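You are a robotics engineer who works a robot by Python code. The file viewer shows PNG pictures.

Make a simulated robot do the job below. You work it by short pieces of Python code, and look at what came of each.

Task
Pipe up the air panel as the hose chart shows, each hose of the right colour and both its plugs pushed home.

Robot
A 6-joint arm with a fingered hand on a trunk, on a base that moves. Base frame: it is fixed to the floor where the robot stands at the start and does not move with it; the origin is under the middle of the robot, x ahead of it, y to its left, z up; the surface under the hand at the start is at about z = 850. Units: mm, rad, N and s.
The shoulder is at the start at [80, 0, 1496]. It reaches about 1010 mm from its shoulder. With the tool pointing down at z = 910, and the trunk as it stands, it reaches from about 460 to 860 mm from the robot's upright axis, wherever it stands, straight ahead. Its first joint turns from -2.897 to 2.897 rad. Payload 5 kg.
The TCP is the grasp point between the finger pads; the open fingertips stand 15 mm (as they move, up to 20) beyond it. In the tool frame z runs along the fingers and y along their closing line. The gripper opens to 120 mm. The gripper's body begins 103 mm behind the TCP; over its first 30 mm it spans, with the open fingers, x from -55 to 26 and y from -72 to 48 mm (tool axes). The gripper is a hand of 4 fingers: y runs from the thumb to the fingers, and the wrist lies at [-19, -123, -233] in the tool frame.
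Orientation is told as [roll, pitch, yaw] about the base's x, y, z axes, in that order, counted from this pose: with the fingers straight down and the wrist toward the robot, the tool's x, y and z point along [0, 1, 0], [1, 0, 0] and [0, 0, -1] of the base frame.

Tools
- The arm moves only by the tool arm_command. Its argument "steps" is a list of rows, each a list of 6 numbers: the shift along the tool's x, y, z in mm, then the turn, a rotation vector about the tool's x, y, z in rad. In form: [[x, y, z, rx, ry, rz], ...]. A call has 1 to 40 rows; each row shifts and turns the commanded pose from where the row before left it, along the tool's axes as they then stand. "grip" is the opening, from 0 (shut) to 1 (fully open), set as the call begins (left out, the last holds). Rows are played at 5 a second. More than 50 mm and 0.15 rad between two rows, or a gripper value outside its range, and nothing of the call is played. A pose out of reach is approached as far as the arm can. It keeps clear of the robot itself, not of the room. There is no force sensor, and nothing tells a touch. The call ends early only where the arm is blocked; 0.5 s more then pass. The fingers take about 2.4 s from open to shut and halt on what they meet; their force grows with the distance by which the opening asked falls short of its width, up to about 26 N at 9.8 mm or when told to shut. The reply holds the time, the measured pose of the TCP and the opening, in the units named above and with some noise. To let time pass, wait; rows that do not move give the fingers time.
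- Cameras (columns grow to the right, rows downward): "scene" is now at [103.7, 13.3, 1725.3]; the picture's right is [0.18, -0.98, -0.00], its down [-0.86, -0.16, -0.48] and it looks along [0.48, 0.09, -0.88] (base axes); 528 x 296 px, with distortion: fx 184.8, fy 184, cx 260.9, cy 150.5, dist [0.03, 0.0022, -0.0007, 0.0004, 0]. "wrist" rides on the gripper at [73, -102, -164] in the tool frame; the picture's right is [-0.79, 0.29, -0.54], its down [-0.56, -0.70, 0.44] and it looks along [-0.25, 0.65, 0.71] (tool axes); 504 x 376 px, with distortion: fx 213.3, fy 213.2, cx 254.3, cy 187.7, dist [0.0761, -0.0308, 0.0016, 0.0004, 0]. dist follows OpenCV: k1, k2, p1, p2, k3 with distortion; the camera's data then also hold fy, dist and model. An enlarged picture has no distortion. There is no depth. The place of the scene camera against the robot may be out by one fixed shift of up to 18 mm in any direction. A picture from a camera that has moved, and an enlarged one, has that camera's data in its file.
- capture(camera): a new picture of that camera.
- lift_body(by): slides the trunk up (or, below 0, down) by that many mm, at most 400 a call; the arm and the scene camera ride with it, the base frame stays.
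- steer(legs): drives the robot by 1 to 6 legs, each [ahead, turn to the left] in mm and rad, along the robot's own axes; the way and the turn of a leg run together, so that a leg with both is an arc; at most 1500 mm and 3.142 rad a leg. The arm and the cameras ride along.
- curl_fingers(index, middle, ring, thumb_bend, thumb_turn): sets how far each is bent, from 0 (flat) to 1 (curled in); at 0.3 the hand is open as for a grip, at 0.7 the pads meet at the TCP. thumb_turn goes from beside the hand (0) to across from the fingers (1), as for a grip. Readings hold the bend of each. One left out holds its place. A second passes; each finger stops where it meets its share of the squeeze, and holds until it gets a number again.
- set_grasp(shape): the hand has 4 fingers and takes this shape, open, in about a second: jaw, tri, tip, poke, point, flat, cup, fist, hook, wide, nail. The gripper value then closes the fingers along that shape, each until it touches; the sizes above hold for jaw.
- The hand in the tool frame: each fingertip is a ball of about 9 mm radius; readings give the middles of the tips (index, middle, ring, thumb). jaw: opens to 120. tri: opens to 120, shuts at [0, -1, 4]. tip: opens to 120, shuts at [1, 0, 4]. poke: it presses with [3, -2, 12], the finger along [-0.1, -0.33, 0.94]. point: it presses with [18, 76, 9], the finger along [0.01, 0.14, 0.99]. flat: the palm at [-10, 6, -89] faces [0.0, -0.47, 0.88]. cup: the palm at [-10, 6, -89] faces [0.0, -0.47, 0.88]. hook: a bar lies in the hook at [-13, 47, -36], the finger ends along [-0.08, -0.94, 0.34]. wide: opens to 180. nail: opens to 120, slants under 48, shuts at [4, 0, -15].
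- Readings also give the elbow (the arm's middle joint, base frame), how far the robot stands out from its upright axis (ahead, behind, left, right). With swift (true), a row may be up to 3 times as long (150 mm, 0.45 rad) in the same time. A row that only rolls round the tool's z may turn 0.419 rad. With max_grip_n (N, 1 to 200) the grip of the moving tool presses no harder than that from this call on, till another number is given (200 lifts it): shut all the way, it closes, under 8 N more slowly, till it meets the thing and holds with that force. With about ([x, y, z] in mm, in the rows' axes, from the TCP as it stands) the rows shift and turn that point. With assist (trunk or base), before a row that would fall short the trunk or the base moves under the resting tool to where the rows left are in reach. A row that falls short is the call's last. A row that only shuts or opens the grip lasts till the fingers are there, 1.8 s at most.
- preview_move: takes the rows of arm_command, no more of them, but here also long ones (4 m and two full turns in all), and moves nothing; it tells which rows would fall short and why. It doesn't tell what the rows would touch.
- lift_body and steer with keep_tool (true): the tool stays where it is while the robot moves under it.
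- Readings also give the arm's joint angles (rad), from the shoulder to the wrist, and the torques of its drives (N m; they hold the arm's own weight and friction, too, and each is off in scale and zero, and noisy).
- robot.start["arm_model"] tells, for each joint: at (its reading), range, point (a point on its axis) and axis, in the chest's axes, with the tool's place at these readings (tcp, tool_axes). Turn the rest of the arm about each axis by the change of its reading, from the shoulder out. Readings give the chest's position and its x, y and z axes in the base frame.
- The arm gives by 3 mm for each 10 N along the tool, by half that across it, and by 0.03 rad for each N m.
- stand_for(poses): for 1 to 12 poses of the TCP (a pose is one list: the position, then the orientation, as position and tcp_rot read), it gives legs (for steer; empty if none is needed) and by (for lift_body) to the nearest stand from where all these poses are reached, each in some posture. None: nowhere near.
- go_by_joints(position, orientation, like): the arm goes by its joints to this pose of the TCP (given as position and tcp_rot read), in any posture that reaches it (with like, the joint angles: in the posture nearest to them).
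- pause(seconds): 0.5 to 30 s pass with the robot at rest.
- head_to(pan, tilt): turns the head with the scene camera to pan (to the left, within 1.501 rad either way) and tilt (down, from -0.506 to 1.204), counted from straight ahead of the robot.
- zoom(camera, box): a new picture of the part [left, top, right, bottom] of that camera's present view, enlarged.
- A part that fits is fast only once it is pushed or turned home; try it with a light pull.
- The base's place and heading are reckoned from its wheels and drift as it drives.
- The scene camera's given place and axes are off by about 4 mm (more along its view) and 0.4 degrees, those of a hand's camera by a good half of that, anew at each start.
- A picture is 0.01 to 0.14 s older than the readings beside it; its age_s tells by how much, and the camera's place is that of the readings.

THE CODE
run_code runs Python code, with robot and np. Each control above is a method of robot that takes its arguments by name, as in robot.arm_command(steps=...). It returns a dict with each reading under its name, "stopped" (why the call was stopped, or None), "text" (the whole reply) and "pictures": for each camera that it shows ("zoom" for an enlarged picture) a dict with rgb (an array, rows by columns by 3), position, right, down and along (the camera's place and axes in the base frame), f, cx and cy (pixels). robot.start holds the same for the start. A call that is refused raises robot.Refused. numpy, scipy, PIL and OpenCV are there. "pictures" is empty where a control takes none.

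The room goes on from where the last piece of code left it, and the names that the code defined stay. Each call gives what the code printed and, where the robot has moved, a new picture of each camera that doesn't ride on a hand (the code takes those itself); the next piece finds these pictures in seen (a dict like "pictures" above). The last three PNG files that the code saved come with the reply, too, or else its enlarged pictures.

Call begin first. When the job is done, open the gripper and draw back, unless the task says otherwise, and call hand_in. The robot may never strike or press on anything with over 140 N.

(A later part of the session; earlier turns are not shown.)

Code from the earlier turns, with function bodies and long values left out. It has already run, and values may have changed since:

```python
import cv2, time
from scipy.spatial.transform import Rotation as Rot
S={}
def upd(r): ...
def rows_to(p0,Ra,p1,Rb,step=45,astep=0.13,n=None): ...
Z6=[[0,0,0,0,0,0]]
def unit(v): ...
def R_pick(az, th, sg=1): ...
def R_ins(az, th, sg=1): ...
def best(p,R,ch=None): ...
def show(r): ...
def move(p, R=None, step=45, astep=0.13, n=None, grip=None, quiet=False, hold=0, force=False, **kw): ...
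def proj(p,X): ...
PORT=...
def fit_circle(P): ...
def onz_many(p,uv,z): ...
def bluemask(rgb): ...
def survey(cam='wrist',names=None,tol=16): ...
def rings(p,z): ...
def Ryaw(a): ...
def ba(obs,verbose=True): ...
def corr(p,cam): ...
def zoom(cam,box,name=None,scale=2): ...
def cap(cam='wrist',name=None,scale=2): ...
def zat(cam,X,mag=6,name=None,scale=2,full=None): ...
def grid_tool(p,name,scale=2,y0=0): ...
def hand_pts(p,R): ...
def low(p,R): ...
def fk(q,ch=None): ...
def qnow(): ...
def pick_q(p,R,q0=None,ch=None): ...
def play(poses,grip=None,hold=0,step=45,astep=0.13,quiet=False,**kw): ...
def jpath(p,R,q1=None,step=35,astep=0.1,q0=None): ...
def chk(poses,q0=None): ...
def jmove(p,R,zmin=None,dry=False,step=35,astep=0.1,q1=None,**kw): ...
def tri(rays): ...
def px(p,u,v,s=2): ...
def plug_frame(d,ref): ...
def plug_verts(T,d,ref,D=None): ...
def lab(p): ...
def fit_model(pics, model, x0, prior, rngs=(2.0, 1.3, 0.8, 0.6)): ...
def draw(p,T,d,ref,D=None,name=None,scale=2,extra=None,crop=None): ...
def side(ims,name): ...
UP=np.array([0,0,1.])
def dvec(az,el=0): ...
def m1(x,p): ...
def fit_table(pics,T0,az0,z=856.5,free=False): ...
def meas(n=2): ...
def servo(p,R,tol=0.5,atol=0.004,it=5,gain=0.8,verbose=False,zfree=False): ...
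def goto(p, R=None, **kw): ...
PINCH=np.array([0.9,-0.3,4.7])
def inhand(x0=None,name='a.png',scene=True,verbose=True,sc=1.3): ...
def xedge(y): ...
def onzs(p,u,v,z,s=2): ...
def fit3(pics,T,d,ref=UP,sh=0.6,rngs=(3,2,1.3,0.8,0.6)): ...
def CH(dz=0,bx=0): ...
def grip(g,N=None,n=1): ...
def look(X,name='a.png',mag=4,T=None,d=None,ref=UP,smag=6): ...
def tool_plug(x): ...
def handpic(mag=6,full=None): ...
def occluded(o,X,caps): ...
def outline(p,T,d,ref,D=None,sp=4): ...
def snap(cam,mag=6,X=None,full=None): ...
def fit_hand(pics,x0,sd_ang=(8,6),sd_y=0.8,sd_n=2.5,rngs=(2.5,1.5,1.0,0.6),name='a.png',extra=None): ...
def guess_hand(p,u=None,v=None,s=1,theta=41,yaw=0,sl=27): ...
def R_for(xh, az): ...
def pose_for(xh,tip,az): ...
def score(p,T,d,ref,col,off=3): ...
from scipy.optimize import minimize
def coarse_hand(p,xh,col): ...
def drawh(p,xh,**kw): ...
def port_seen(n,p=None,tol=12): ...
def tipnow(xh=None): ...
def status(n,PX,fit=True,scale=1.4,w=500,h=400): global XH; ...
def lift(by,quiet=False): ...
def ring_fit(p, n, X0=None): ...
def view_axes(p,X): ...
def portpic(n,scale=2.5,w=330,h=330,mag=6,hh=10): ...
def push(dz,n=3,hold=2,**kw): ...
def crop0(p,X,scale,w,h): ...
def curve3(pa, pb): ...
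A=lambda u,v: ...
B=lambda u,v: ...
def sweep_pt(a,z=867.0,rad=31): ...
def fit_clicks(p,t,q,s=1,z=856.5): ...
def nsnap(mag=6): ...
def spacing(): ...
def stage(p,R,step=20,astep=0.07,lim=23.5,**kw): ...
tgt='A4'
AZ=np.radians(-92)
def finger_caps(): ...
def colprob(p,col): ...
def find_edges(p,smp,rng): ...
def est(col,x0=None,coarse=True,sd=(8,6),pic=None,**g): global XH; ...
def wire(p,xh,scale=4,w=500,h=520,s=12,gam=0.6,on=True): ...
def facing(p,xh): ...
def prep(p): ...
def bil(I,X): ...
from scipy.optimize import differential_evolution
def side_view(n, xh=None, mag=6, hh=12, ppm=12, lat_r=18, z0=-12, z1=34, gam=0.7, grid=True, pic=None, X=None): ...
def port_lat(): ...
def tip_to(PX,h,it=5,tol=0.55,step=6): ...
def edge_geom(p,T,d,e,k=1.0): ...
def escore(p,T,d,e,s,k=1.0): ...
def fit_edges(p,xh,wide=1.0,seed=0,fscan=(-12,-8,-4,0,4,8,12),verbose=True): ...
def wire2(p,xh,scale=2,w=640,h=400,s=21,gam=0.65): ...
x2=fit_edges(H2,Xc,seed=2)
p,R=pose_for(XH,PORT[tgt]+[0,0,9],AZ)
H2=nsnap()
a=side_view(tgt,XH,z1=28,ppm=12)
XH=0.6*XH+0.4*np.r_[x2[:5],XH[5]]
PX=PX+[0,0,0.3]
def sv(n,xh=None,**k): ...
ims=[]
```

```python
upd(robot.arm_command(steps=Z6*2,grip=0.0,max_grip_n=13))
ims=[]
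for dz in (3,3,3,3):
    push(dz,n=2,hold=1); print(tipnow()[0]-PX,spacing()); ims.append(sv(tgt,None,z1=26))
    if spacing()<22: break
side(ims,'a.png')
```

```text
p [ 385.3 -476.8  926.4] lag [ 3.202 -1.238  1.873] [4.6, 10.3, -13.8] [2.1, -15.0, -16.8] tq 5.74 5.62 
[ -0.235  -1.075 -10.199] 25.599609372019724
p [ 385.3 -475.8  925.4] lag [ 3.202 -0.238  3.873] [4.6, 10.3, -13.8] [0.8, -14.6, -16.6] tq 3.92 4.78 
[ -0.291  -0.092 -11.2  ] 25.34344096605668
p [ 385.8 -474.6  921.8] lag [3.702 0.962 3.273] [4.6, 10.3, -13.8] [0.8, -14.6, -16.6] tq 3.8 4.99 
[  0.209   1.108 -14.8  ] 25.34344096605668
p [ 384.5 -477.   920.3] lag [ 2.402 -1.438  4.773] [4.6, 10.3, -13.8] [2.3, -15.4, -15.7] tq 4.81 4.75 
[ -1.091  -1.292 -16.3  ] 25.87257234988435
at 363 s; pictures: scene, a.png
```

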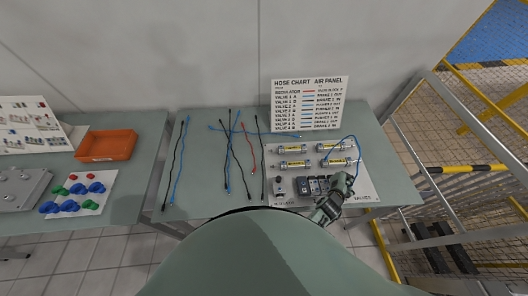

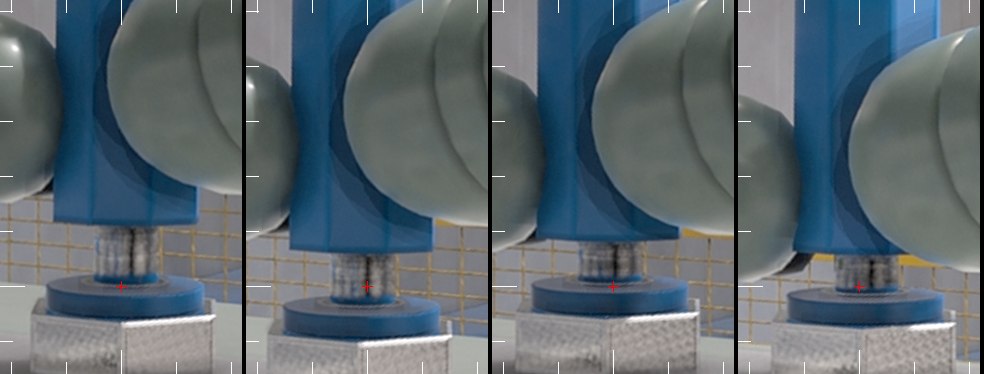

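```python
push(-4,n=2,hold=1); grip(0.24,None,0); a=sv(tgt,None,z1=40,ppm=8,lat_r=18)
bk=-np.array([np.cos(AZ),np.sin(AZ),0])
r=move(S['pc']+bk*25+[0,0,14],step=10); r=move(S['pc']+bk*30+[0,0,35],R_ins(AZ,np.radians(45)),step=15)
upd(robot.set_grasp(shape='tip')); grip(0.22,None,0)
b=sv(tgt,None,z1=55,ppm=6,lat_r=24,mag=3,hh=25); side([a,b,zat('scene',[480,-450,980],3.5)['rgb']],'a.png')
```

```text
p [ 384.3 -476.8  920.6] lag [ 2.202 -1.238  1.073] [4.6, 10.3, -13.8] [2.3, -15.4, -15.7] tq 6.91 8.7 
grip 0.24 w 29.3 [3.3, 23.8, -13.4] [3.0, -23.9, -15.8]
at [ 386.9 -450.6  930.5] err [ 3.93  -0.023 -3.027] [ 0.003 -0.001 -0.007] w 28.2 margin 0.81
at [ 387.  -420.9  966.1] err [ 2.983 -0.305 -2.427] [-0.001  0.     0.002] w 28.2 margin 0.60
grip 0.22 w 26.9 [1.0, 18.5, 4.5] [-0.2, -19.2, 2.1]
at 372 s; pictures: scene, a.png
```

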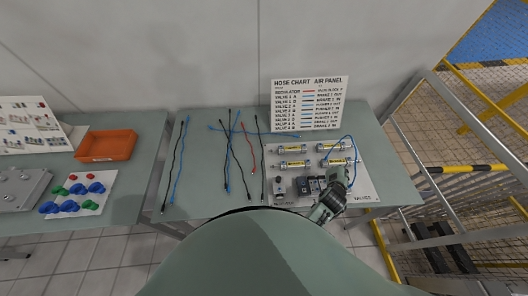

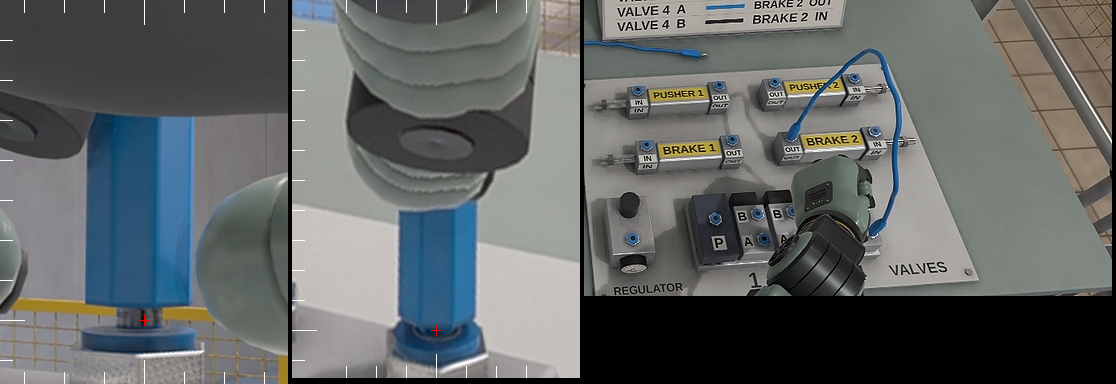

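```python
def regrasp_push(n,gap,az,th=45,N=16,hgt=17,steps=(4,3,3,2),approach=True):
    R=R_ins(az,np.radians(th)); G=PORT[n]+[0,0,gap+hgt]; Pg=G-R@PINCH; zt=R[:,2]
    if approach: move(Pg-zt*28+(S['pc']-S['p']),R,step=15,hold=1,quiet=True)
    goto(Pg,R,step=8,hold=1,quiet=True); servo(Pg,R,tol=1.2,atol=.03,it=2)
    grip(0,N,2); print('spacing',spacing()); ims=[sv(n,None,z1=26)]
    for dz in steps:
        push(dz,n=2,hold=1); ims.append(sv(n,None,z1=26))
    return ims
ims=regrasp_push(tgt,3.5,AZ,steps=(4,4,3)); side(ims,'a.png')
```

```text
servo left [1.19  1.721 0.8  ] [-0.003  0.006 -0.002] its 1
grip 0 w 10.2 [1.7, 13.8, 4.8] [-0.2, -13.1, 2.9]
spacing 27.033867647822795
p [ 383.8 -462.4  939.4] lag [ 3.868  0.013 -0.065] [1.7, 13.8, 4.8] [-1.1, -12.6, 3.2] tq 9.52 9.28 
p [ 384.1 -462.7  936.8] lag [ 4.168 -0.287  1.335] [1.7, 13.8, 4.8] [-2.5, -12.9, 2.6] tq 6.46 6.52 
p [ 386.  -463.   936.4] lag [ 6.068 -0.587  3.935] [1.9, 14.0, 4.0] [-2.5, -13.8, 2.8] tq 5.38 4.75
at 381 s; pictures: scene, a.png
```

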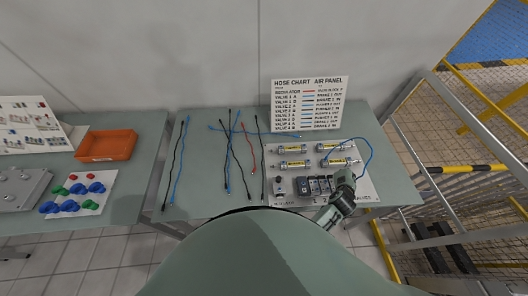

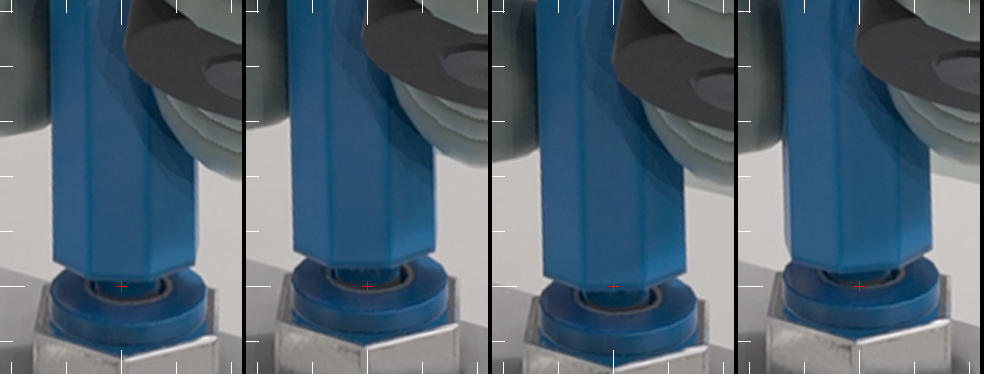

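```python
ims=[]
for dz in (3,3,2):
    push(dz,n=2,hold=1); ims.append(sv(tgt,None,z1=26))
side(ims,'a.png')
```

```text
p [ 384.4 -464.   933.5] lag [ 4.468 -1.587  4.035] [1.9, 14.0, 4.0] [-4.1, -13.0, 2.8] tq 4.6 3.95 
p [ 383.3 -463.   932.1] lag [ 3.368 -0.587  5.635] [1.6, 12.1, 3.8] [-4.8, -12.7, 2.6] tq 3.95 3.17 
p [ 384.  -462.3  930. ] lag [4.068 0.113 5.535] [2.1, 13.3, 3.7] [-5.8, -12.3, 2.7] tq 3.05 0.95
at 383 s; pictures: scene, a.png
```

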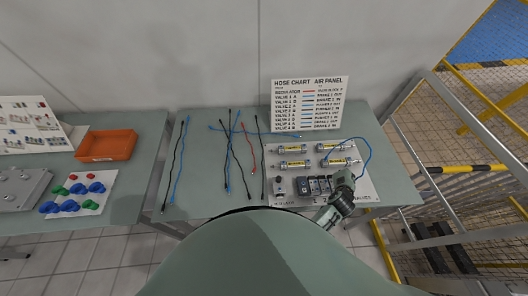

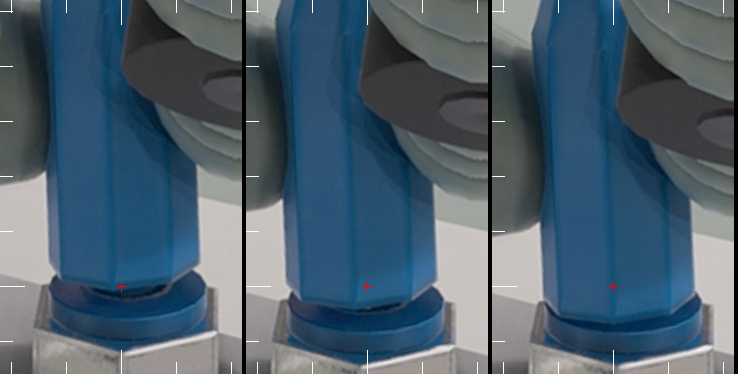

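```python
push(2.5,n=2,hold=2); ims=[sv(tgt,None,z1=26)]
def pull_test(n,extra=5.5):
    lag=S['p'][2]-S['pc'][2]; push(-(lag+2),n=3,hold=1); push(-extra,n=2,hold=2); im=sv(n,None,z1=26); push(extra-1,n=2,hold=1); return im
ims.append(pull_test(tgt))
grip(0.22,None,0); ims.append(sv(tgt,None,z1=26)); side(ims,'a.png')
```

```text
p [ 384.2 -462.   929.9] lag [4.268 0.413 7.935] [2.1, 13.3, 3.7] [-5.6, -12.0, 1.8] tq 1.55 0.76 
p [ 384.8 -463.2  931.5] lag [ 4.868 -0.787 -0.4  ] [2.1, 13.3, 3.7] [-5.1, -13.3, 2.8] tq 9.56 8.02 
p [ 384.5 -462.6  931.8] lag [ 4.568 -0.187 -5.6  ] [2.1, 13.3, 3.7] [-4.3, -13.6, 3.0] tq 15.02 14.29 
p [ 383.  -463.8  932.9] lag [ 3.068 -1.387  0.   ] [2.1, 13.3, 3.7] [-4.3, -13.6, 3.0] tq 11.06 10.16 
grip 0.22 w 26.1 [0.9, 23.0, 5.1] [-0.3, -24.2, 2.7]
at 389 s; pictures: scene, a.png
```

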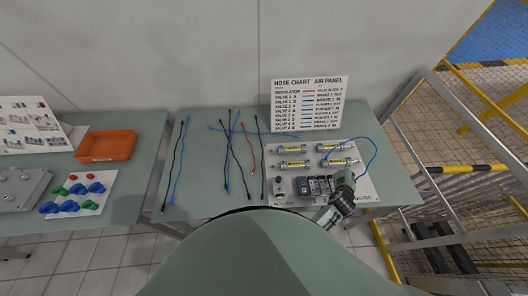

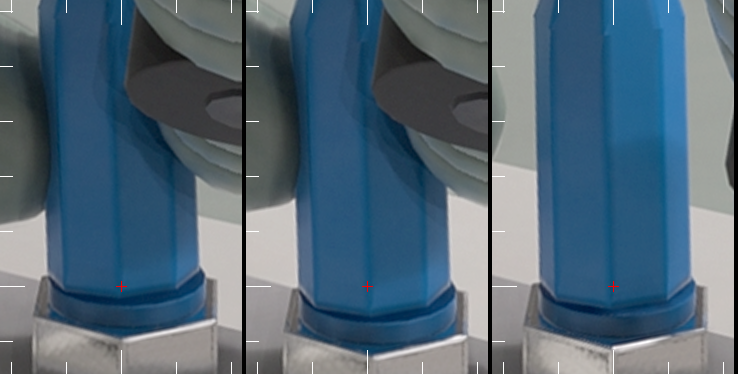

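```python
def retreat(back=40,up=50):
    z=S['Rc'][:,2]; move(S['pc']-z*back,step=12,quiet=True); return move(S['pc']-z*25+[0,0,up],step=25)
retreat(); r=jmove([520,-120,1060],R_ins(np.radians(-90),np.radians(50)))
zat('scene',[520,-450,950],3.2,'a.png',1.6); cap('wrist','b.png',1.5)
azs=[-135,-120,-105,-90,-75,-60,-45,-30,-15,0]
print(azs)
for dz in (8,-60):
  for n,t in (('b2in',22),('b2in',45),('p2in',45),('p2out',45),('p1out',22),('p1in',22),('B4',45),('A2',22),('A1',22),('reg',22),('P',45)):
    print(dz,n,t,' '.join('%5.2f'%best(PORT[n]+[0,0,22],R_ins(np.radians(a),np.radians(t)),CH(dz)) for a in azs))
```

```text
at [ 384.2 -416.2 1025. ] err [ 2.917  0.342 -3.933] [ 0.004 -0.002 -0.001] w 26.1 margin 0.44
jpath n 10 low 1017 tcp box [ 405. -391. 1029.] [ 520. -120. 1060.] hand xmax 560 margin 0.34
at [ 524.2 -120.9 1057. ] err [ 4.2 -0.9 -3. ] [ 0.002 -0.005 -0.001] w 26.1 q [-0.045, -0.056, 0.0, 2.204, -0.579, -1.419, -0.328]
[-135, -120, -105, -90, -75, -60, -45, -30, -15, 0]
8 b2in 22 -9.00  0.74  1.01  1.13  0.72  1.01  0.86  0.30 -9.00 -9.00
8 b2in 45  0.82  1.05  1.18  1.23  1.20  0.88  0.68  0.43 -9.00 -9.00
8 p2in 45 -9.00  0.28  0.72  0.84  0.83  0.69 -9.00 -9.00 -9.00 -9.00
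8 p2out 45  0.45  0.88  1.09  1.21  1.25  1.21  0.85  0.68  0.41 -9.00
8 p1out 22 -9.00  0.41  0.92  1.16  1.24  1.04  0.89  1.01  0.78  0.40
8 p1in 22 -9.00  0.32  0.83  1.10  1.18  1.08  0.79  0.91  0.95  0.66
8 B4 45  0.90  0.93  0.86  0.84  0.88  0.83  0.61  0.41  0.24  0.16
8 A2 22  0.68  0.93  0.81  0.75  0.67  0.79  0.78  0.47  0.23  0.04
8 A1 22  0.56  0.82  0.78  0.71  0.68  0.71  0.79  0.51  0.25  0.04
8 reg 22  0.14  0.32  0.54  0.72  0.64  0.56  0.56  0.64  0.52  0.24
8 P 45  0.51  0.70  0.60  0.54  0.52  0.54  0.60  0.51  0.28  0.08
-60 b2in 22  0.70  1.06  1.26  1.16  1.01  0.77  0.94  0.69 -9.00 -9.00
-60 b2in 45  0.90  1.05  1.15  1.11  1.08  0.91  0.73  0.56 -9.00 -9.00
-60 p2in 45 -9.00  0.79  1.00  1.09  1.08  0.98  0.71 -9.00 -9.00 -9.00
-60 p2out 45  0.76  0.91  1.05  1.13  1.09  1.05  0.88  0.70  0.54 -9.00
-60 p1out 22 -9.00  0.76  1.00  1.13  1.02  0.98  0.69  0.87  0.72  0.47
-60 p1in 22 -9.00  0.55  0.77  1.03  0.95  0.87  0.85  0.72  0.88  0.59
-60 B4 45  0.76  0.76  0.69  0.67  0.71  0.70  0.49  0.30  0.13 -0.00
-60 A2 22  0.61  0.72  0.60  0.54  0.53  0.58  0.68  0.41  0.17 -0.04
-60 A1 22  0.50  0.69  0.57  0.49  0.47  0.50  0.58  0.45  0.19 -0.02
-60 reg 22  0.08  0.26  0.48  0.51  0.42  0.37  0.38  0.42  0.46  0.18
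-60 P 45  0.39  0.52  0.42  0.35  0.33  0.36  0.42  0.39  0.17 -0.02
at 394 s; pictures: scene, a.png, b.png
```

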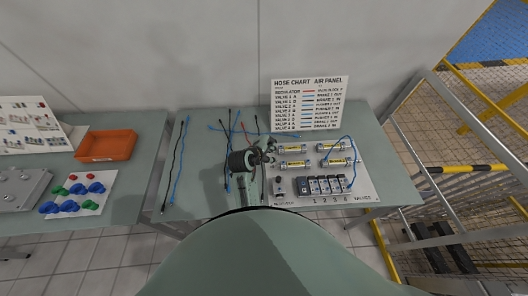

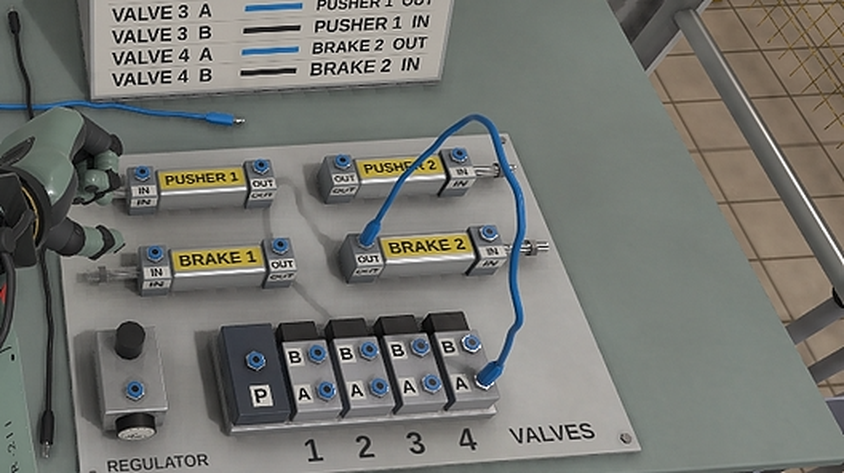

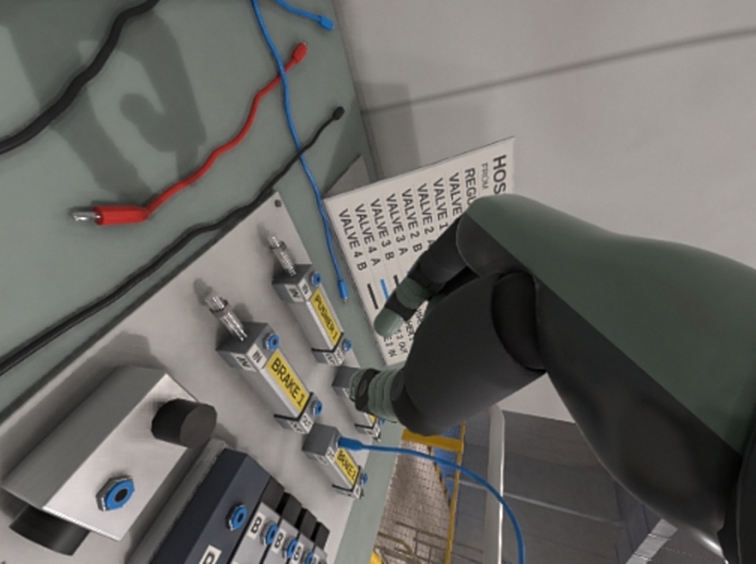

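```python
for dz in (8,35,60): print(dz,[round(best([400,-60,866],R_pick(np.radians(a),0,sg),CH(dz)),2) for a,sg in ((180,1),(180,-1))],[round(best([400,-60,900],R_pick(np.radians(a),0,sg),CH(dz)),2) for a,sg in ((180,1),(180,-1))])
r=jmove([490,-110,985],R_pick(np.radians(100),0),zmin=960)
Wa=zat('wrist',[410,-40,856],2.6,'a.png',1.5)
```

```text
8 [np.float64(0.05), np.float64(0.22)] [np.float64(-0.03), np.float64(0.14)]
35 [np.float64(0.11), np.float64(0.28)] [np.float64(0.03), np.float64(0.2)]
60 [np.float64(0.18), np.float64(0.34)] [np.float64(0.09), np.float64(0.26)]
jpath n 8 low 970 tcp box [ 490. -123.  984.] [ 516. -110. 1039.] hand xmax 559 margin 0.36
at [ 493.7 -112.1  982.3] err [ 3.7 -2.1 -2.7] [ 0.002 -0.003  0.002] w 26.1 q [0.478, -0.059, 0.0, 2.107, 0.379, -1.511, -0.572]
at 396 s; pictures: scene, a.png
```

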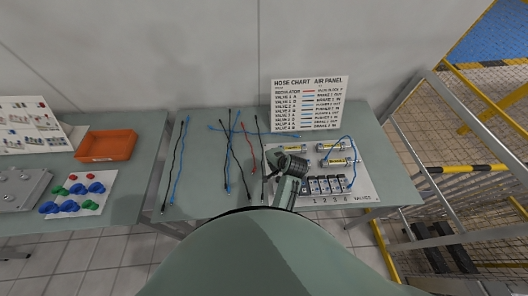

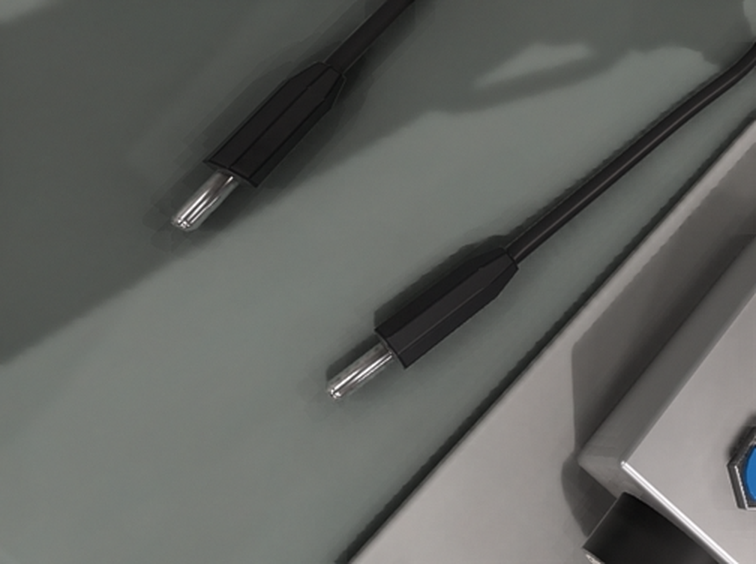

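```python
Tp,dp=fit_clicks(Wa,(332,393),(512,256),1.5); az=np.arctan2(dp[1],dp[0])
K3=fit_clicks(Wa,(180,224),(336,68),1.5)
print('reg corner',onzs(Wa,622,463,908.5,1.5),'panel edge',onzs(Wa,500,400,853,1.5))
lift(52)
def vpick(Tp,dp,shape='tip',N=6,s=27,sg=1,op=0.17,t=0,hover=45,zmin=None):
    # upright pinch of a plug lying on the table
    if S['r']['shape']!=shape: upd(robot.set_grasp(shape=shape))
    r=grip(op,N,0); az=np.arctan2(dp[1],dp[0]); Rp=R_pick(az,np.radians(t),sg)
    NP=PINCH if shape=='tip' else np.array([4.2,-1.6,-15.8])
    G=Tp-dp*s; G[2]=Tp[2]+(4.3 if shape=='tip' else 2.0); Pg=G-Rp@NP
    jmove(Pg+[0,0,hover],Rp,quiet=True,zmin=zmin); goto(Pg+[0,0,13],Rp,step=12,hold=1,quiet=True); servo(Pg+[0,0,13],Rp,tol=0.9,atol=.015,it=3)
    goto(Pg+[0,0,1],Rp,step=6,hold=1,quiet=True)
    for i in range(4):
        z0=S['p'][2]; move(S['pc']+[0,0,-1.5],hold=1,quiet=True)
        if S['p'][2]-S['pc'][2]>1.2 and z0-S['p'][2]<0.7: break
    print('down',S['p']-Pg,'tips z',(S['p']+np.array(S['r']['fingertips'])@S['R'].T)[[0,3],2])
    if S['p'][2]-S['pc'][2]>1.5: move(S['pc']+[0,0,S['p'][2]-S['pc'][2]-1.2],quiet=True)
    grip(0,N,3); print('spacing %.1f'%spacing())
vpick(Tp,dp,op=0.16,zmin=945,hover=40) if False else None
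grip(0.16,6,0); Rp=R_pick(az,0)
jmove([440,-20,960],Ryaw(-0.2)@Rp)
```

```text
len 46.1 tip [386.934 -50.679 856.5  ] az 168.0 moved 0.2
len 46.6 tip [395.841   3.416 856.499] az -170.7 moved 0.4
reg corner [ 404.926 -109.313  908.5  ] panel edge [405.393 -84.086 853.   ]
lift 52 moved [ 0.8 -0.1 51.7] t 397.4 chest [0.8, 0.6, 1554.0] [0.9, 23.0, 5.1] [-0.3, -24.2, 2.7] None
grip 0.16 w 20.7 [1.5, 18.5, 4.5] [-0.2, -20.3, 3.0]
jpath n 10 low 947 tcp box [ 440. -100.  960.] [ 485.  -20. 1026.] hand xmax 539 margin 0.24
at [445.6 -20.  958.1] err [ 5.6  0.  -1.9] [ 0.005 -0.003  0.002] w 20.3 q [0.401, -0.038, 0.0, 1.854, 0.665, -1.759, -1.415]
at 401 s; pictures: scene
```

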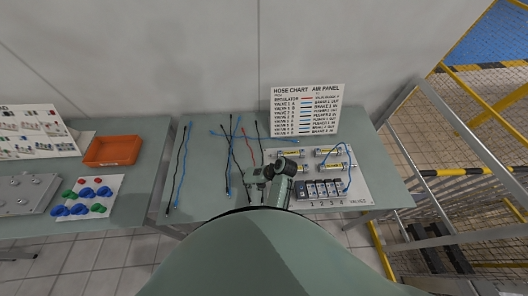

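```python
def vpick(Tp,dp,shape='tip',N=6,s=27,sg=1,op=0.17,t=0,hover=45,zmin=None,lean=0,dz=None,straight=False):
    if S['r']['shape']!=shape: upd(robot.set_grasp(shape=shape))
    r=grip(op,N,0); az=np.arctan2(dp[1],dp[0]); Rp=R_pick(az,np.radians(t),sg)@Rot.from_rotvec([np.radians(lean),0,0]).as_matrix()
    NP=PINCH if shape=='tip' else np.array([4.2,-1.6,-15.8])
    G=Tp-dp*s; G[2]+=((4.3 if shape=='tip' else 2.0) if dz is None else dz); Pg=G-Rp@NP
    if straight: move(Pg+[0,0,hover],Rp,step=20,quiet=True)
    else: jmove(Pg+[0,0,hover],Rp,quiet=True,zmin=zmin)
    goto(Pg+[0,0,13],Rp,step=12,hold=1,quiet=True); servo(Pg+[0,0,13],Rp,tol=0.9,atol=.015,it=3)
    goto(Pg+[0,0,1.5],Rp,step=6,hold=1,quiet=True)
    for i in range(5):
        z0=S['p'][2]; move(S['pc']+[0,0,-1.5],hold=1,quiet=True)
        if (S['p'][2]-S['pc'][2]>-0.5 and z0-S['p'][2]<0.5 and i>0) or S['p'][2]<Pg[2]-1.2: break
    print('down',S['p']-Pg,'lag %.1f'%(S['p'][2]-S['pc'][2]),'tips z',(S['p']+np.array(S['r']['fingertips'])@S['R'].T)[[0,3],2])
    grip(0,N,3); print('spacing %.1f'%spacing())
Rt=Rp@Rot.from_rotvec([np.radians(4),0,0]).as_matrix(); print('top leans',-Rt[:,2])
vpick(Tp,dp,op=0.15,hover=60,lean=4,straight=True)
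r=move(S['pc']+[0,4,10],step=4,hold=1); print(spacing()); look(S['p'])
```

```text
top leans [0.015 0.068 0.998]
grip 0.15 w 19.2 [1.4, 18.6, 4.4] [0.1, -18.8, 3.0]
servo left [-0.548  0.518 -0.332] [-0.004 -0.003 -0.001] its 1
down [1.448 1.482 1.732] lag 0.8 tips z [860.899 865.56 ]
grip 0 w 10.5 [2.4, 13.5, 4.8] [0.1, -13.1, 3.7]
spacing 26.7
at [414.  -51.9 872.2] err [ 5.303 -2.129 -4.159] [-0.     0.001 -0.001] w 9.8 margin 0.28
23.55461738173643
at 410 s; pictures: scene, a.png
```

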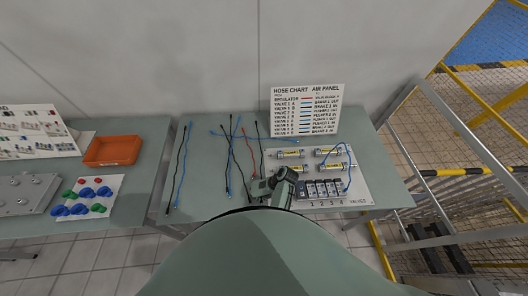

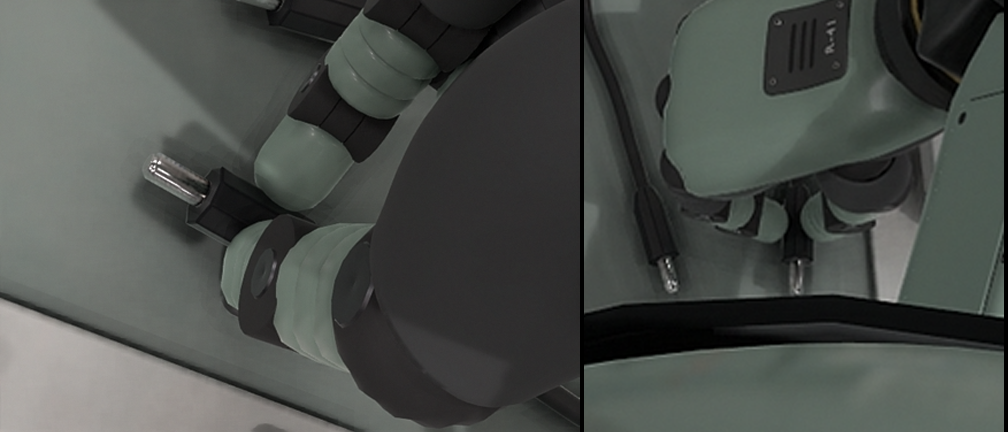

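```python
ys=140; Gs=np.array([xedge(ys)-28,ys,857.5]); off=np.array([-5,1,3.])
def st(p,R,lim=21,**k): return stage(np.array(p)+off,R,lim=lim,**k)
st([365,-42,882],R_pick(np.radians(168),0),step=12)
st([350,20,888],R_pick(np.radians(164),0),step=15)
st([Gs[0],ys,884],R_pick(np.radians(158),0),step=15,hold=1)
side([handpic(4)['rgb'],zat('scene',[620,60,850],2.4)['rgb']],'a.png')
```

```text
at [364.4 -39.9 880.8] spacing 23.6 [1.9, 11.5, 3.6] [0.3, -12.0, 3.7]
at [350.2  20.1 891.1] spacing 23.6 [1.9, 11.5, 3.6] [0.3, -12.0, 3.7]
!! time: 414.1
position: [344.7, 39.5, 889.7]
tcp_rot: [0.003, -0.004, 1.273]
gripper_width: 9.8
shape: tip
bend: [0.68, 0.99, 1.0, 0.67, 1.0]
fingertips: [[1.9, 11.5, 3.6], [-10.7, -3.1, -66.5], [-33.0, -6.4, -74.9], [1.0, -12.0, 3.6]]
joint angles: [0.33, -0.29, 0.0, 1.883, 0.649, -1.609, -1.583]
joint torques: [0.53, 3.66, -0.21, 8.68, 1.32, -0.22, -0.04]
elbow: [6.3, 25.4, 1154.3]
out of reach, approached as far as the arm can: row 2 (row 2: the arm would meet the robot's body; short by 8.0 mm and 0.0 rad)
joints allow a turn about the tool's z of: [0.0, -0.698]
trunk travel left (down, up): [-834.0, 6.0]
robot x, y, heading: [-1.2, -3.4, 0.0]
stands out: [410.0, 296.0, 338.0, 338.0]
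chest position: [-0.4, -0.5, 1555.0]
chest axes: [[1.0, 0.0, -0.0002], [0.0, 1.0, 0.0002], [0.0002, -0.0002, 1.0]]
head pan, tilt: [-0.148, 1.0]
at [344.7  39.5 889.7] spacing 23.5 [1.9, 11.5, 3.6] [1.0, -12.0, 3.6]
at 414 s; pictures: scene, a.png
```

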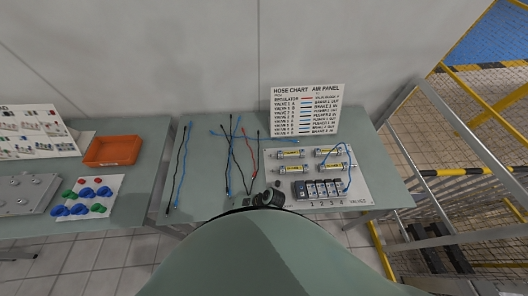

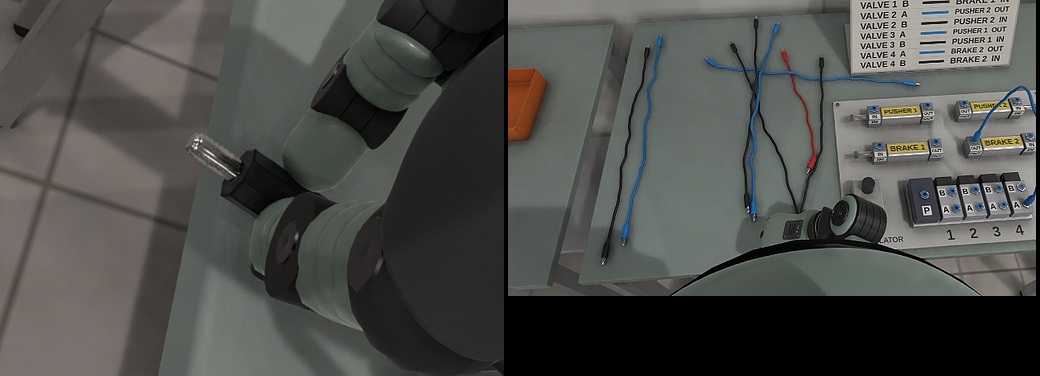

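```python
def pv(poses):
    rows=[];p0,Ra=S['pc'],S['Rc']
    for p,R in poses: rows+=rows_to(p0,Ra,np.array(p,float),R,45,0.13); p0,Ra=np.array(p,float),R
    t=robot.preview_move(steps=rows[:40])['text']; ok=t.startswith('every row'); 
    if not ok: print('PREVIEW:',t[:260])
    return ok
for ys,a,t in ((140,165,8),(170,165,8),(200,165,5),(200,160,8),(230,160,5)):
    print(ys,a,t,pv([([372,60,890],R_pick(np.radians(168),0.05)),([372,ys-15,890],R_pick(np.radians(a),np.radians(t))),([xedge(ys)-33,ys,888],R_pick(np.radians(a),np.radians(t))),([xedge(ys)-33,ys,863],R_pick(np.radians(a),np.radians(t))),([xedge(ys)-33,ys,853],R_pick(np.radians(a),np.radians(33)))]))
```

```text
140 165 8 True
170 165 8 True
PREVIEW: would fall short: row 6 (row 6: the arm would meet the robot's body; short by 9.0 mm and 0.0 rad; another posture of the arm reaches the last pose; with assist the robot looks for a place from which the rows are in reach)
fingertips at the last pose, as now be
200 165 5 False
PREVIEW: would fall short: row 6 (row 6: the arm would meet the robot's body; short by 9.0 mm and 0.0 rad; another posture of the arm reaches the last pose; with assist the robot looks for a place from which the rows are in reach)
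fingertips at the last pose, as now be
200 160 8 False
PREVIEW: would fall short: row 7 (row 7: the arm would meet the robot's body; short by 9.0 mm and 0.0 rad; another posture of the arm reaches the last pose; with assist the robot looks for a place from which the rows are in reach)
fingertips at the last pose, as now be
230 160 5 False
at 414 s; pictures: scene
```

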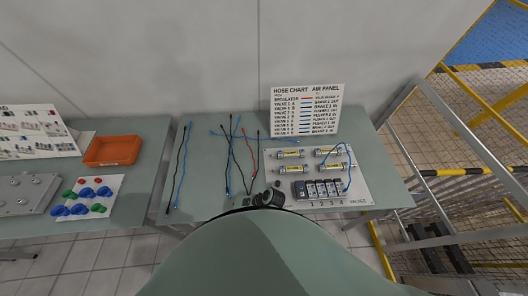

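```python
ys=170; Rs=R_pick(np.radians(165),np.radians(8))
for p,R in [([372,60,890],R_pick(np.radians(168),0.05)),([372,ys-15,890],Rs),([xedge(ys)-33,ys,888],Rs),([xedge(ys)-33,ys,866],Rs)]: stage(p,R,step=15,lim=21)
side([handpic(3)['rgb'],zat('scene',[620,60,850],2.4)['rgb']],'a.png')
```

```text
at [372.1  59.1 890.6] spacing 23.7 [1.9, 11.5, 3.6] [0.8, -12.1, 2.4]
at [371.7 153.8 888.5] spacing 15.9 [3.2, 7.6, 5.0] [0.0, -7.7, 1.9]
Traceback (most recent call last):
  File "code110", line 3, in <module>
    for p,R in [([372,60,890],R_pick(np.radians(168),0.05)),([372,ys-15,890],Rs),([xedge(ys)-33,ys,888],Rs),([xedge(ys)-33,ys,866],Rs)]: stage(p,R,step=15,lim=21)
                                                                                                                                         ~~~~~^^^^^^^^^^^^^^^^^^^^
  File "code85", line 6, in stage
    if spacing()<lim: raise RuntimeError('grip slipping')
                      ^^^^^^^^^^^^^^^^^^^^^^^^^^^^^^^^^^^
RuntimeError: grip slipping
at 417 s; pictures: scene
```

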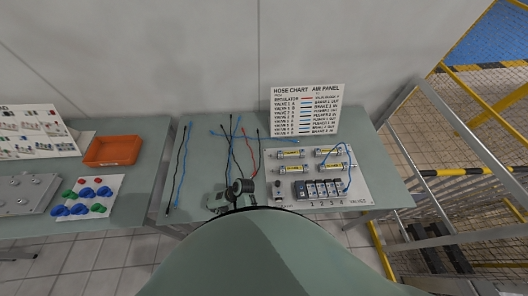

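```python
grip(0.3,None,0)
r=jmove([470,10,960],R_pick(np.radians(120),0))
Wa=zat('wrist',[410,70,856],2.2,'a.png',1.5); zat('scene',[620,60,850],2.4,'b.png',1.3);
```

```text
grip 0.3 w 32.4 [1.7, 26.2, 4.4] [0.2, -28.4, 4.5]
jpath n 8 low 884 tcp box [388.  10. 897.] [470. 139. 960.] hand xmax 530 margin 0.53
at [470.9   8.5 958.9] err [ 0.9 -1.5 -1.1] [-0.002 -0.002 -0.005] w 32.5 q [0.232, -0.187, 0.0, 2.004, 0.435, -1.335, -0.75]
at 420 s; pictures: scene, a.png, b.png
```

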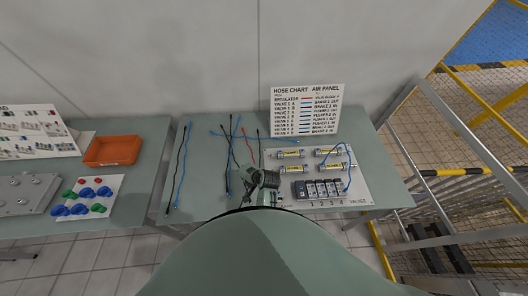

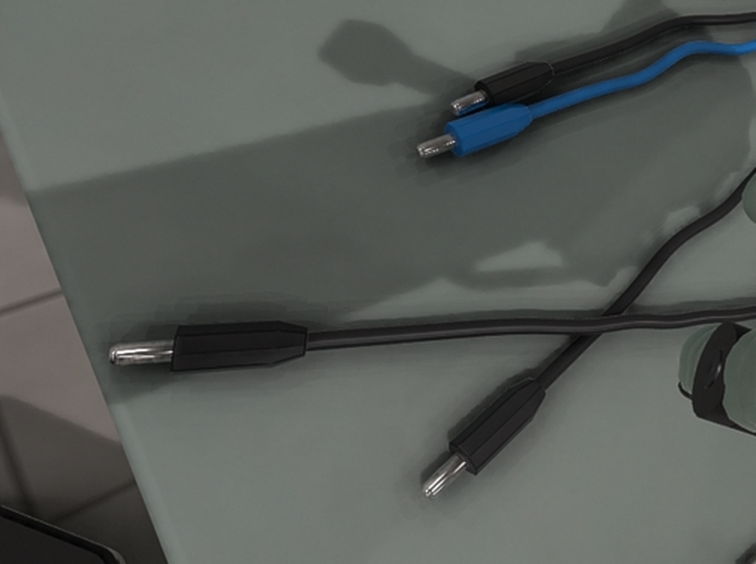

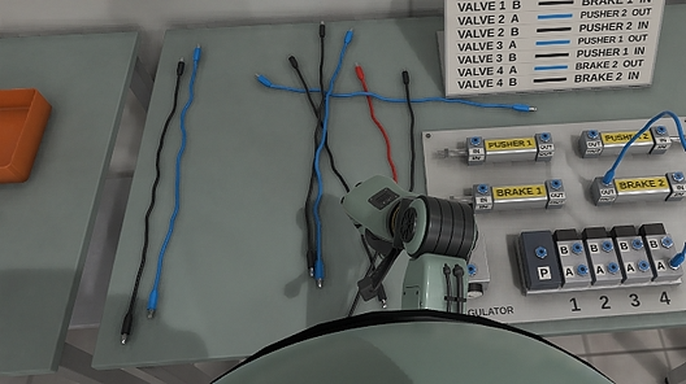

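```python
Tp,dp=fit_clicks(Wa,(111,355),(307,340),1.5); az=np.arctan2(dp[1],dp[0])
print('edge',onzs(Wa,100,352,850,1.5),xedge(70))
NPN=np.array([4.2,-1.6,-15.8])
for t in (8,15):
    Rp=R_pick(az,np.radians(t)); Pg=Tp-dp*27+[0,0,2]-Rp@NPN
    print('pick',t,pv([(Pg+[30,0,60],Rp),(Pg+[0,0,30],Rp),(Pg,Rp)]))
    for ys,a in ((100,152),(130,152),(160,155),(190,155)):
        Rs=R_pick(np.radians(a),np.radians(t)); Ps=np.array([xedge(ys)-30,ys,856])-Rs@NPN
        rows=[(Pg+[30,0,60],Rp),(Pg+[0,0,20],Rp),(Ps+[0,0,20],Rs),(Ps,Rs),(Ps+[0,0,10],R_pick(np.radians(a),np.radians(33)))]
        print('  ',ys,a,end=' '); print(pv(rows))
```

```text
len 46.0 tip [345.992  84.137 856.499] az 152.4 moved 0.5
edge [344.594  87.292 850.   ] 338.6526151376099
pick 8 True
   100 152 PREVIEW: would fall short: row 9 (row 9: the arm would meet the robot's body; short by 34.0 mm and 0.0 rad; another posture of the arm reaches the last pose; with assist the robot looks for a place from which the rows are in reach)
fingertips at the last pose, as now b
False
   130 152 PREVIEW: would fall short: row 9 (row 9: the arm would meet the robot's body; short by 41.0 mm and 0.0 rad; another posture of the arm reaches the last pose; with assist the robot looks for a place from which the rows are in reach)
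fingertips at the last pose, as now b
False
   160 155 PREVIEW: would fall short: row 10 (row 10: the arm would meet the robot's body; short by 34.0 mm and 0.017 rad; another posture of the arm reaches the last pose; with assist the robot looks for a place from which the rows are in reach)
fingertips at the last pose, as n
False
   190 155 PREVIEW: would fall short: row 9, 10 (row 9: the arm would meet the robot's body; short by 4.0 mm and 0.0 rad; another posture of the arm reaches the last pose; with assist the robot looks for a place from which the rows are in reach)
fingertips at the last pose, as no
False
pick 15 True
   100 152 PREVIEW: would fall short: row 9 (row 9: the arm would meet the robot's body; short by 7.0 mm and 0.0 rad; another posture of the arm reaches the last pose; with assist the robot looks for a place from which the rows are in reach)
fingertips at the last pose, as now be
False
   130 152 PREVIEW: would fall short: row 9 (row 9: the arm would meet the robot's body; short by 6.0 mm and 0.0 rad; another posture of the arm reaches the last pose; with assist the robot looks for a place from which the rows are in reach)
fingertips at the last pose, as now be
False
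   160 155 True
   190 155 True
at 420 s; pictures: scene
```

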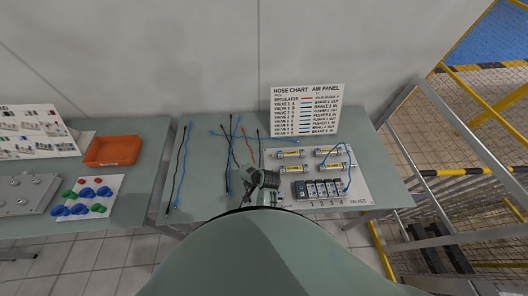

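```python
def vpick(Tp,dp,shape='nail',N=7,s=27,sg=1,op=0.2,t=0,hover=40,zmin=None,lean=0,dz=None,straight=False):
    if S['r']['shape']!=shape: upd(robot.set_grasp(shape=shape))
    r=grip(op,N,0); az=np.arctan2(dp[1],dp[0]); Rp=R_pick(az,np.radians(t),sg)@Rot.from_rotvec([np.radians(lean),0,0]).as_matrix()
    NP=PINCH if shape=='tip' else NPN
    G=Tp-dp*s; G[2]+=((4.3 if shape=='tip' else 2.2) if dz is None else dz); Pg=G-Rp@NP
    if straight: move(Pg+[0,0,hover],Rp,step=20,quiet=True)
    else: jmove(Pg+[0,0,hover],Rp,quiet=True,zmin=zmin)
    goto(Pg+[0,0,13],Rp,step=12,hold=1,quiet=True); servo(Pg+[0,0,13],Rp,tol=1.0,atol=.015,it=3)
    goto(Pg+[0,0,1.5],Rp,step=6,hold=1,quiet=True)
    for i in range(5):
        z0=S['p'][2]; move(S['pc']+[0,0,-1.5],hold=1,quiet=True)
        if (S['p'][2]-S['pc'][2]>0.5 and z0-S['p'][2]<0.5 and i>0) or S['p'][2]<Pg[2]-1.0: break
    print('down',S['p']-Pg,'lag %.1f'%(S['p'][2]-S['pc'][2]),'tips z',(S['p']+np.array(S['r']['fingertips'])@S['R'].T)[[0,3],2])
    grip(0,N,2); print('spacing %.1f'%spacing())
    move(S['pc']+[0,0,20],step=7,hold=1,quiet=True); print('lifted, spacing %.1f'%spacing())
vpick(Tp,dp,t=15,straight=True)
a=nsnap(4)['rgb']
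ys=165; Rs=R_pick(np.radians(155),np.radians(15)); Ps=np.array([xedge(ys)-28,ys,854.5])-Rs@NPN
stage(S['pc']+[-5,20,30],S['Rc'],step=12); stage(Ps+[0,8,55],Rs,step=15); stage(Ps+[0,0,15],Rs,step=12); goto(Ps,Rs,step=8,hold=1); print(spacing())
side([a,nsnap(3)['rgb']],'a.png')
```

```text
grip 0.2 w 25.1 [4.0, 20.5, -14.8] [3.0, -23.5, -17.0]
servo left [-1.575 -0.554 -1.551] [ 0.002 -0.005  0.   ] its 2
down [1.175 0.254 1.451] lag 3.2 tips z [859.09  861.008]
grip 0 w 9.2 [6.1, 11.4, -15.4] [2.8, -16.4, -18.1]
spacing 28.1
lifted, spacing 28.2
at [366.1  92.9 887.2] spacing 27.8 [5.6, 11.1, -14.6] [4.3, -16.6, -16.1]
at [319.3 174.  890.3] spacing 27.8 [5.6, 11.1, -14.6] [4.3, -16.6, -16.1]
at [319.7 166.  850.5] spacing 27.8 [5.6, 11.1, -14.6] [4.3, -16.6, -16.1]
at [316.3 164.6 837.8] err [-0.41  -2.328 -3.003] [-0.004 -0.008 -0.002] w 7.0 margin 0.65
28.704529259334667
at 441 s; pictures: scene, a.png
```

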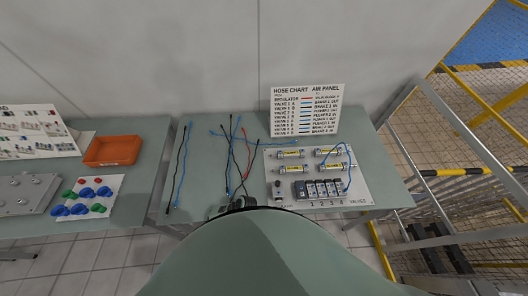

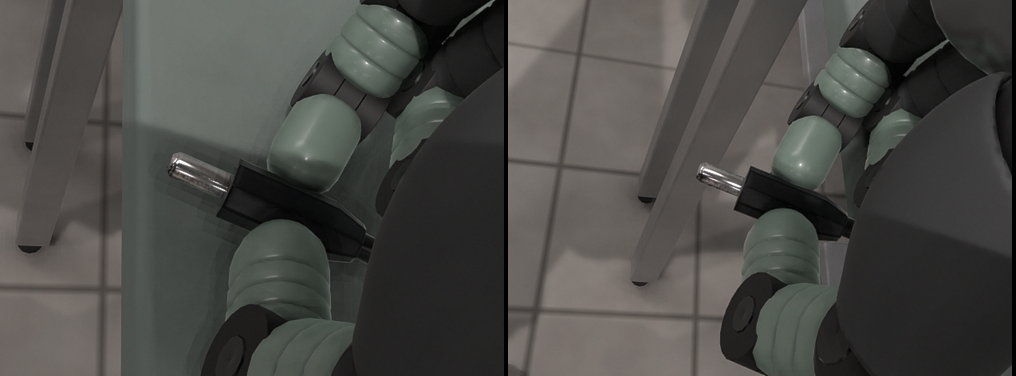

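```python
def fit_world(pics,T0,d0,dpos=10,dang=14,dz=None,seed=0,el_lim=None):
    for p in pics: prep(p)
    az0=np.arctan2(d0[1],d0[0]); el0=np.arcsin(d0[2]); C0=T0-d0*28; n=len(pics); dz=dpos if dz is None else dz
    def mk(u,k=0):
        d=dvec(az0+np.radians(u[3]),el0+np.radians(u[4])); e1,e2=plug_frame(d,UP if abs(d[2])<.8 else np.array([1.,0,0])); T=C0+u[:3]+d*28
        if len(u)>6 and k>0: T=T+u[4+2*k]*pics[k]['right']+u[5+2*k]*pics[k]['down']
        return T,d,e1*np.cos(np.radians(u[5]))+e2*np.sin(np.radians(u[5]))
    def f(u,s): return -sum(escore(p,*mk(u,k),s) for k,p in enumerate(pics))+(0.5*(np.array(u[6:])**2).sum() if len(u)>6 else 0)
    de=dang if el_lim is None else el_lim
    bd=[(-dpos,dpos),(-dpos,dpos),(-dz,dz),(-dang,dang),(-de,de),(-23,23)]+[(-2,2)]*(2*(n-1))
    r=differential_evolution(f,bd,args=(2.2,),popsize=12,maxiter=70,tol=1e-3,seed=seed,polish=False,mutation=(0.4,0.9),recombination=0.85)
    q=minimize(f,r.x,args=(1.0,),method='Nelder-Mead',bounds=[(a-.5,b+.5) for a,b in bd],options=dict(maxfev=700,xatol=.03,fatol=.01,initial_simplex=np.clip(r.x+np.vstack([np.zeros(len(bd)),np.diag([.4,.4,.4,1,1,4]+[.3]*(2*(n-1)))]),[b[0]-.5 for b in bd],[b[1]+.5 for b in bd])))
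    T,d,e=mk(q.x); print('T',T,'az %.1f el %.1f'%(np.degrees(np.arctan2(d[1],d[0])),np.degrees(np.arcsin(d[2]))),'score %.1f'%-q.fun,'shift',q.x[6:].round(1))
    ims=[]
    for k,p in enumerate(pics):
        pp=dict(p); pp['rgb']=(255*(p['rgb']/255.)**0.6).astype(np.uint8); pp.pop('caps',None); ims.append(draw(pp,*mk(q.x,k),scale=1.2,crop=(T-d*23,420,300)))
    return T,d,ims
def station_look():
    ft=np.array(S['r']['fingertips']); mid=S['p']+S['R']@((ft[0]+ft[3])/2); x=S['R'][:,0]; azs=np.arctan2(x[1],x[0]); d0=dvec(azs,np.radians(-8)); T0=mid+d0*27+[0,0,-4]
    grip(0.26,None,0); h=dvec(azs)
    move(S['pc']+[0,0,28],step=10,quiet=True); move(S['pc']-h*25+[0,0,25],step=15,quiet=True); upd(robot.set_grasp(shape='tip')); grip(0.26,12,0)
    Wa=snap('wrist',4,T0-d0*23)
    R=R_pick(azs,np.radians(35)); move(mid-h*48+[0,0,32],R,step=20,hold=1,quiet=True); Wb=snap('wrist',4,T0-d0*23)
    return T0,d0,Wa,Wb
T0,d0,Wa,Wb=station_look(); t0=time.time()
Tp,dp,ims=fit_world([Wa,Wb],T0,d0); side(ims,'a.png'); print(time.time()-t0)
```

```text
grip 0.26 w 31.6 [3.1, 24.7, -15.3] [2.8, -25.4, -16.1]
grip 0.26 w 31.7 [0.9, 20.9, 4.7] [0.4, -24.6, 3.0]
T [295.169 182.017 838.831] az 148.4 el -11.2 score 240.4 shift [-1.8  0.4]
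11.654222011566162
at 449 s; pictures: scene, a.png
```

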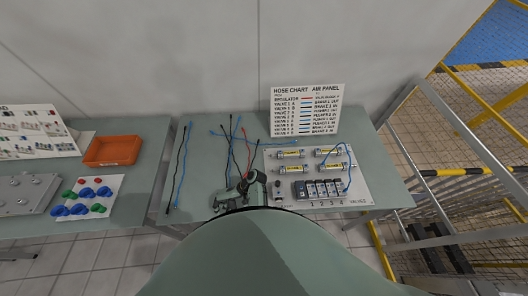

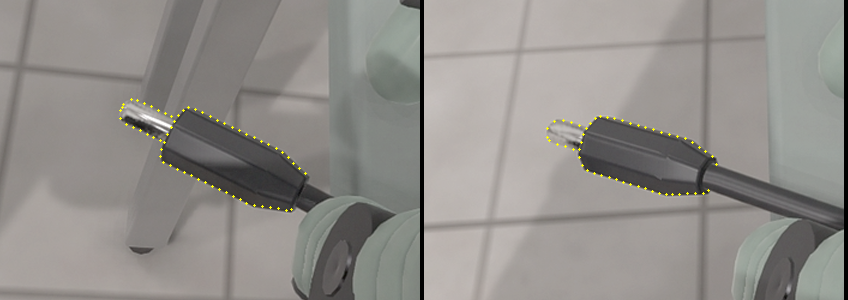

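```python
def deep_grip(Tp,dp,t=None,N=13,s=28.5,sg=1):
    az=np.arctan2(dp[1],dp[0]); G=Tp-dp*s; PM=np.array([1.0,-0.3,4.2])
    if t is None:
        for t in range(38,15,-1):
            Rp=R_pick(az,np.radians(t),sg); Pg=G-Rp@PM
            if (Pg+Rp@np.array([-51,35,-33]))[2]>852 and t-np.degrees(np.arcsin(dp[2]))<47: break
    Rp=R_pick(az,np.radians(t),sg); Pg=G-Rp@PM; th=t-np.degrees(np.arcsin(dp[2])); print('tilt',t,'theta %.1f'%th)
    if not pv([(Pg+[0,0,15],Rp),(Pg,Rp)]): raise RuntimeError('reach')
    goto(Pg+[0,0,15],Rp,step=20,hold=1,quiet=True); servo(Pg+[0,0,15],Rp,tol=1.0,atol=.015,it=2)
    goto(Pg,Rp,step=8,hold=1,quiet=True); servo(Pg,Rp,tol=1.2,atol=.02,it=2)
    grip(0,N,2); print('spacing %.1f'%spacing())
    move(S['pc']+[0,0,25],step=10,hold=1,quiet=True)
    H=nsnap(); x=fit_edges(H,guess_hand(H,theta=th,sl=s)); return x,H
XH,H2=deep_grip(Tp,dp); side([wire2(H2,XH,2,640,400,gam=0.5)],'a.png')
```

```text
tilt 28 theta 39.2
servo left [-0.932 -0.077 -0.801] [0.006 0.001 0.001] its 1
servo left [ 0.068 -0.277  0.199] [-0.003 -0.001 -0.003] its 0
grip 0 w 10.9 [2.5, 12.1, 3.5] [0.4, -12.5, 1.7]
spacing 24.8
tip [25.1 -1.6 12.9] th,yaw,roll [ 35.9  -3.2 -21.3] facing -12.9 s 25.2 off [ 3.2  0.1 -4.5] k -1.6 | alt 50.9@-12.9 50.8@-12.4 50.6@-14.0 50.4@-13.3 49.0@-17.6 48.7@-15.4
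at 457 s; pictures: scene, a.png
```

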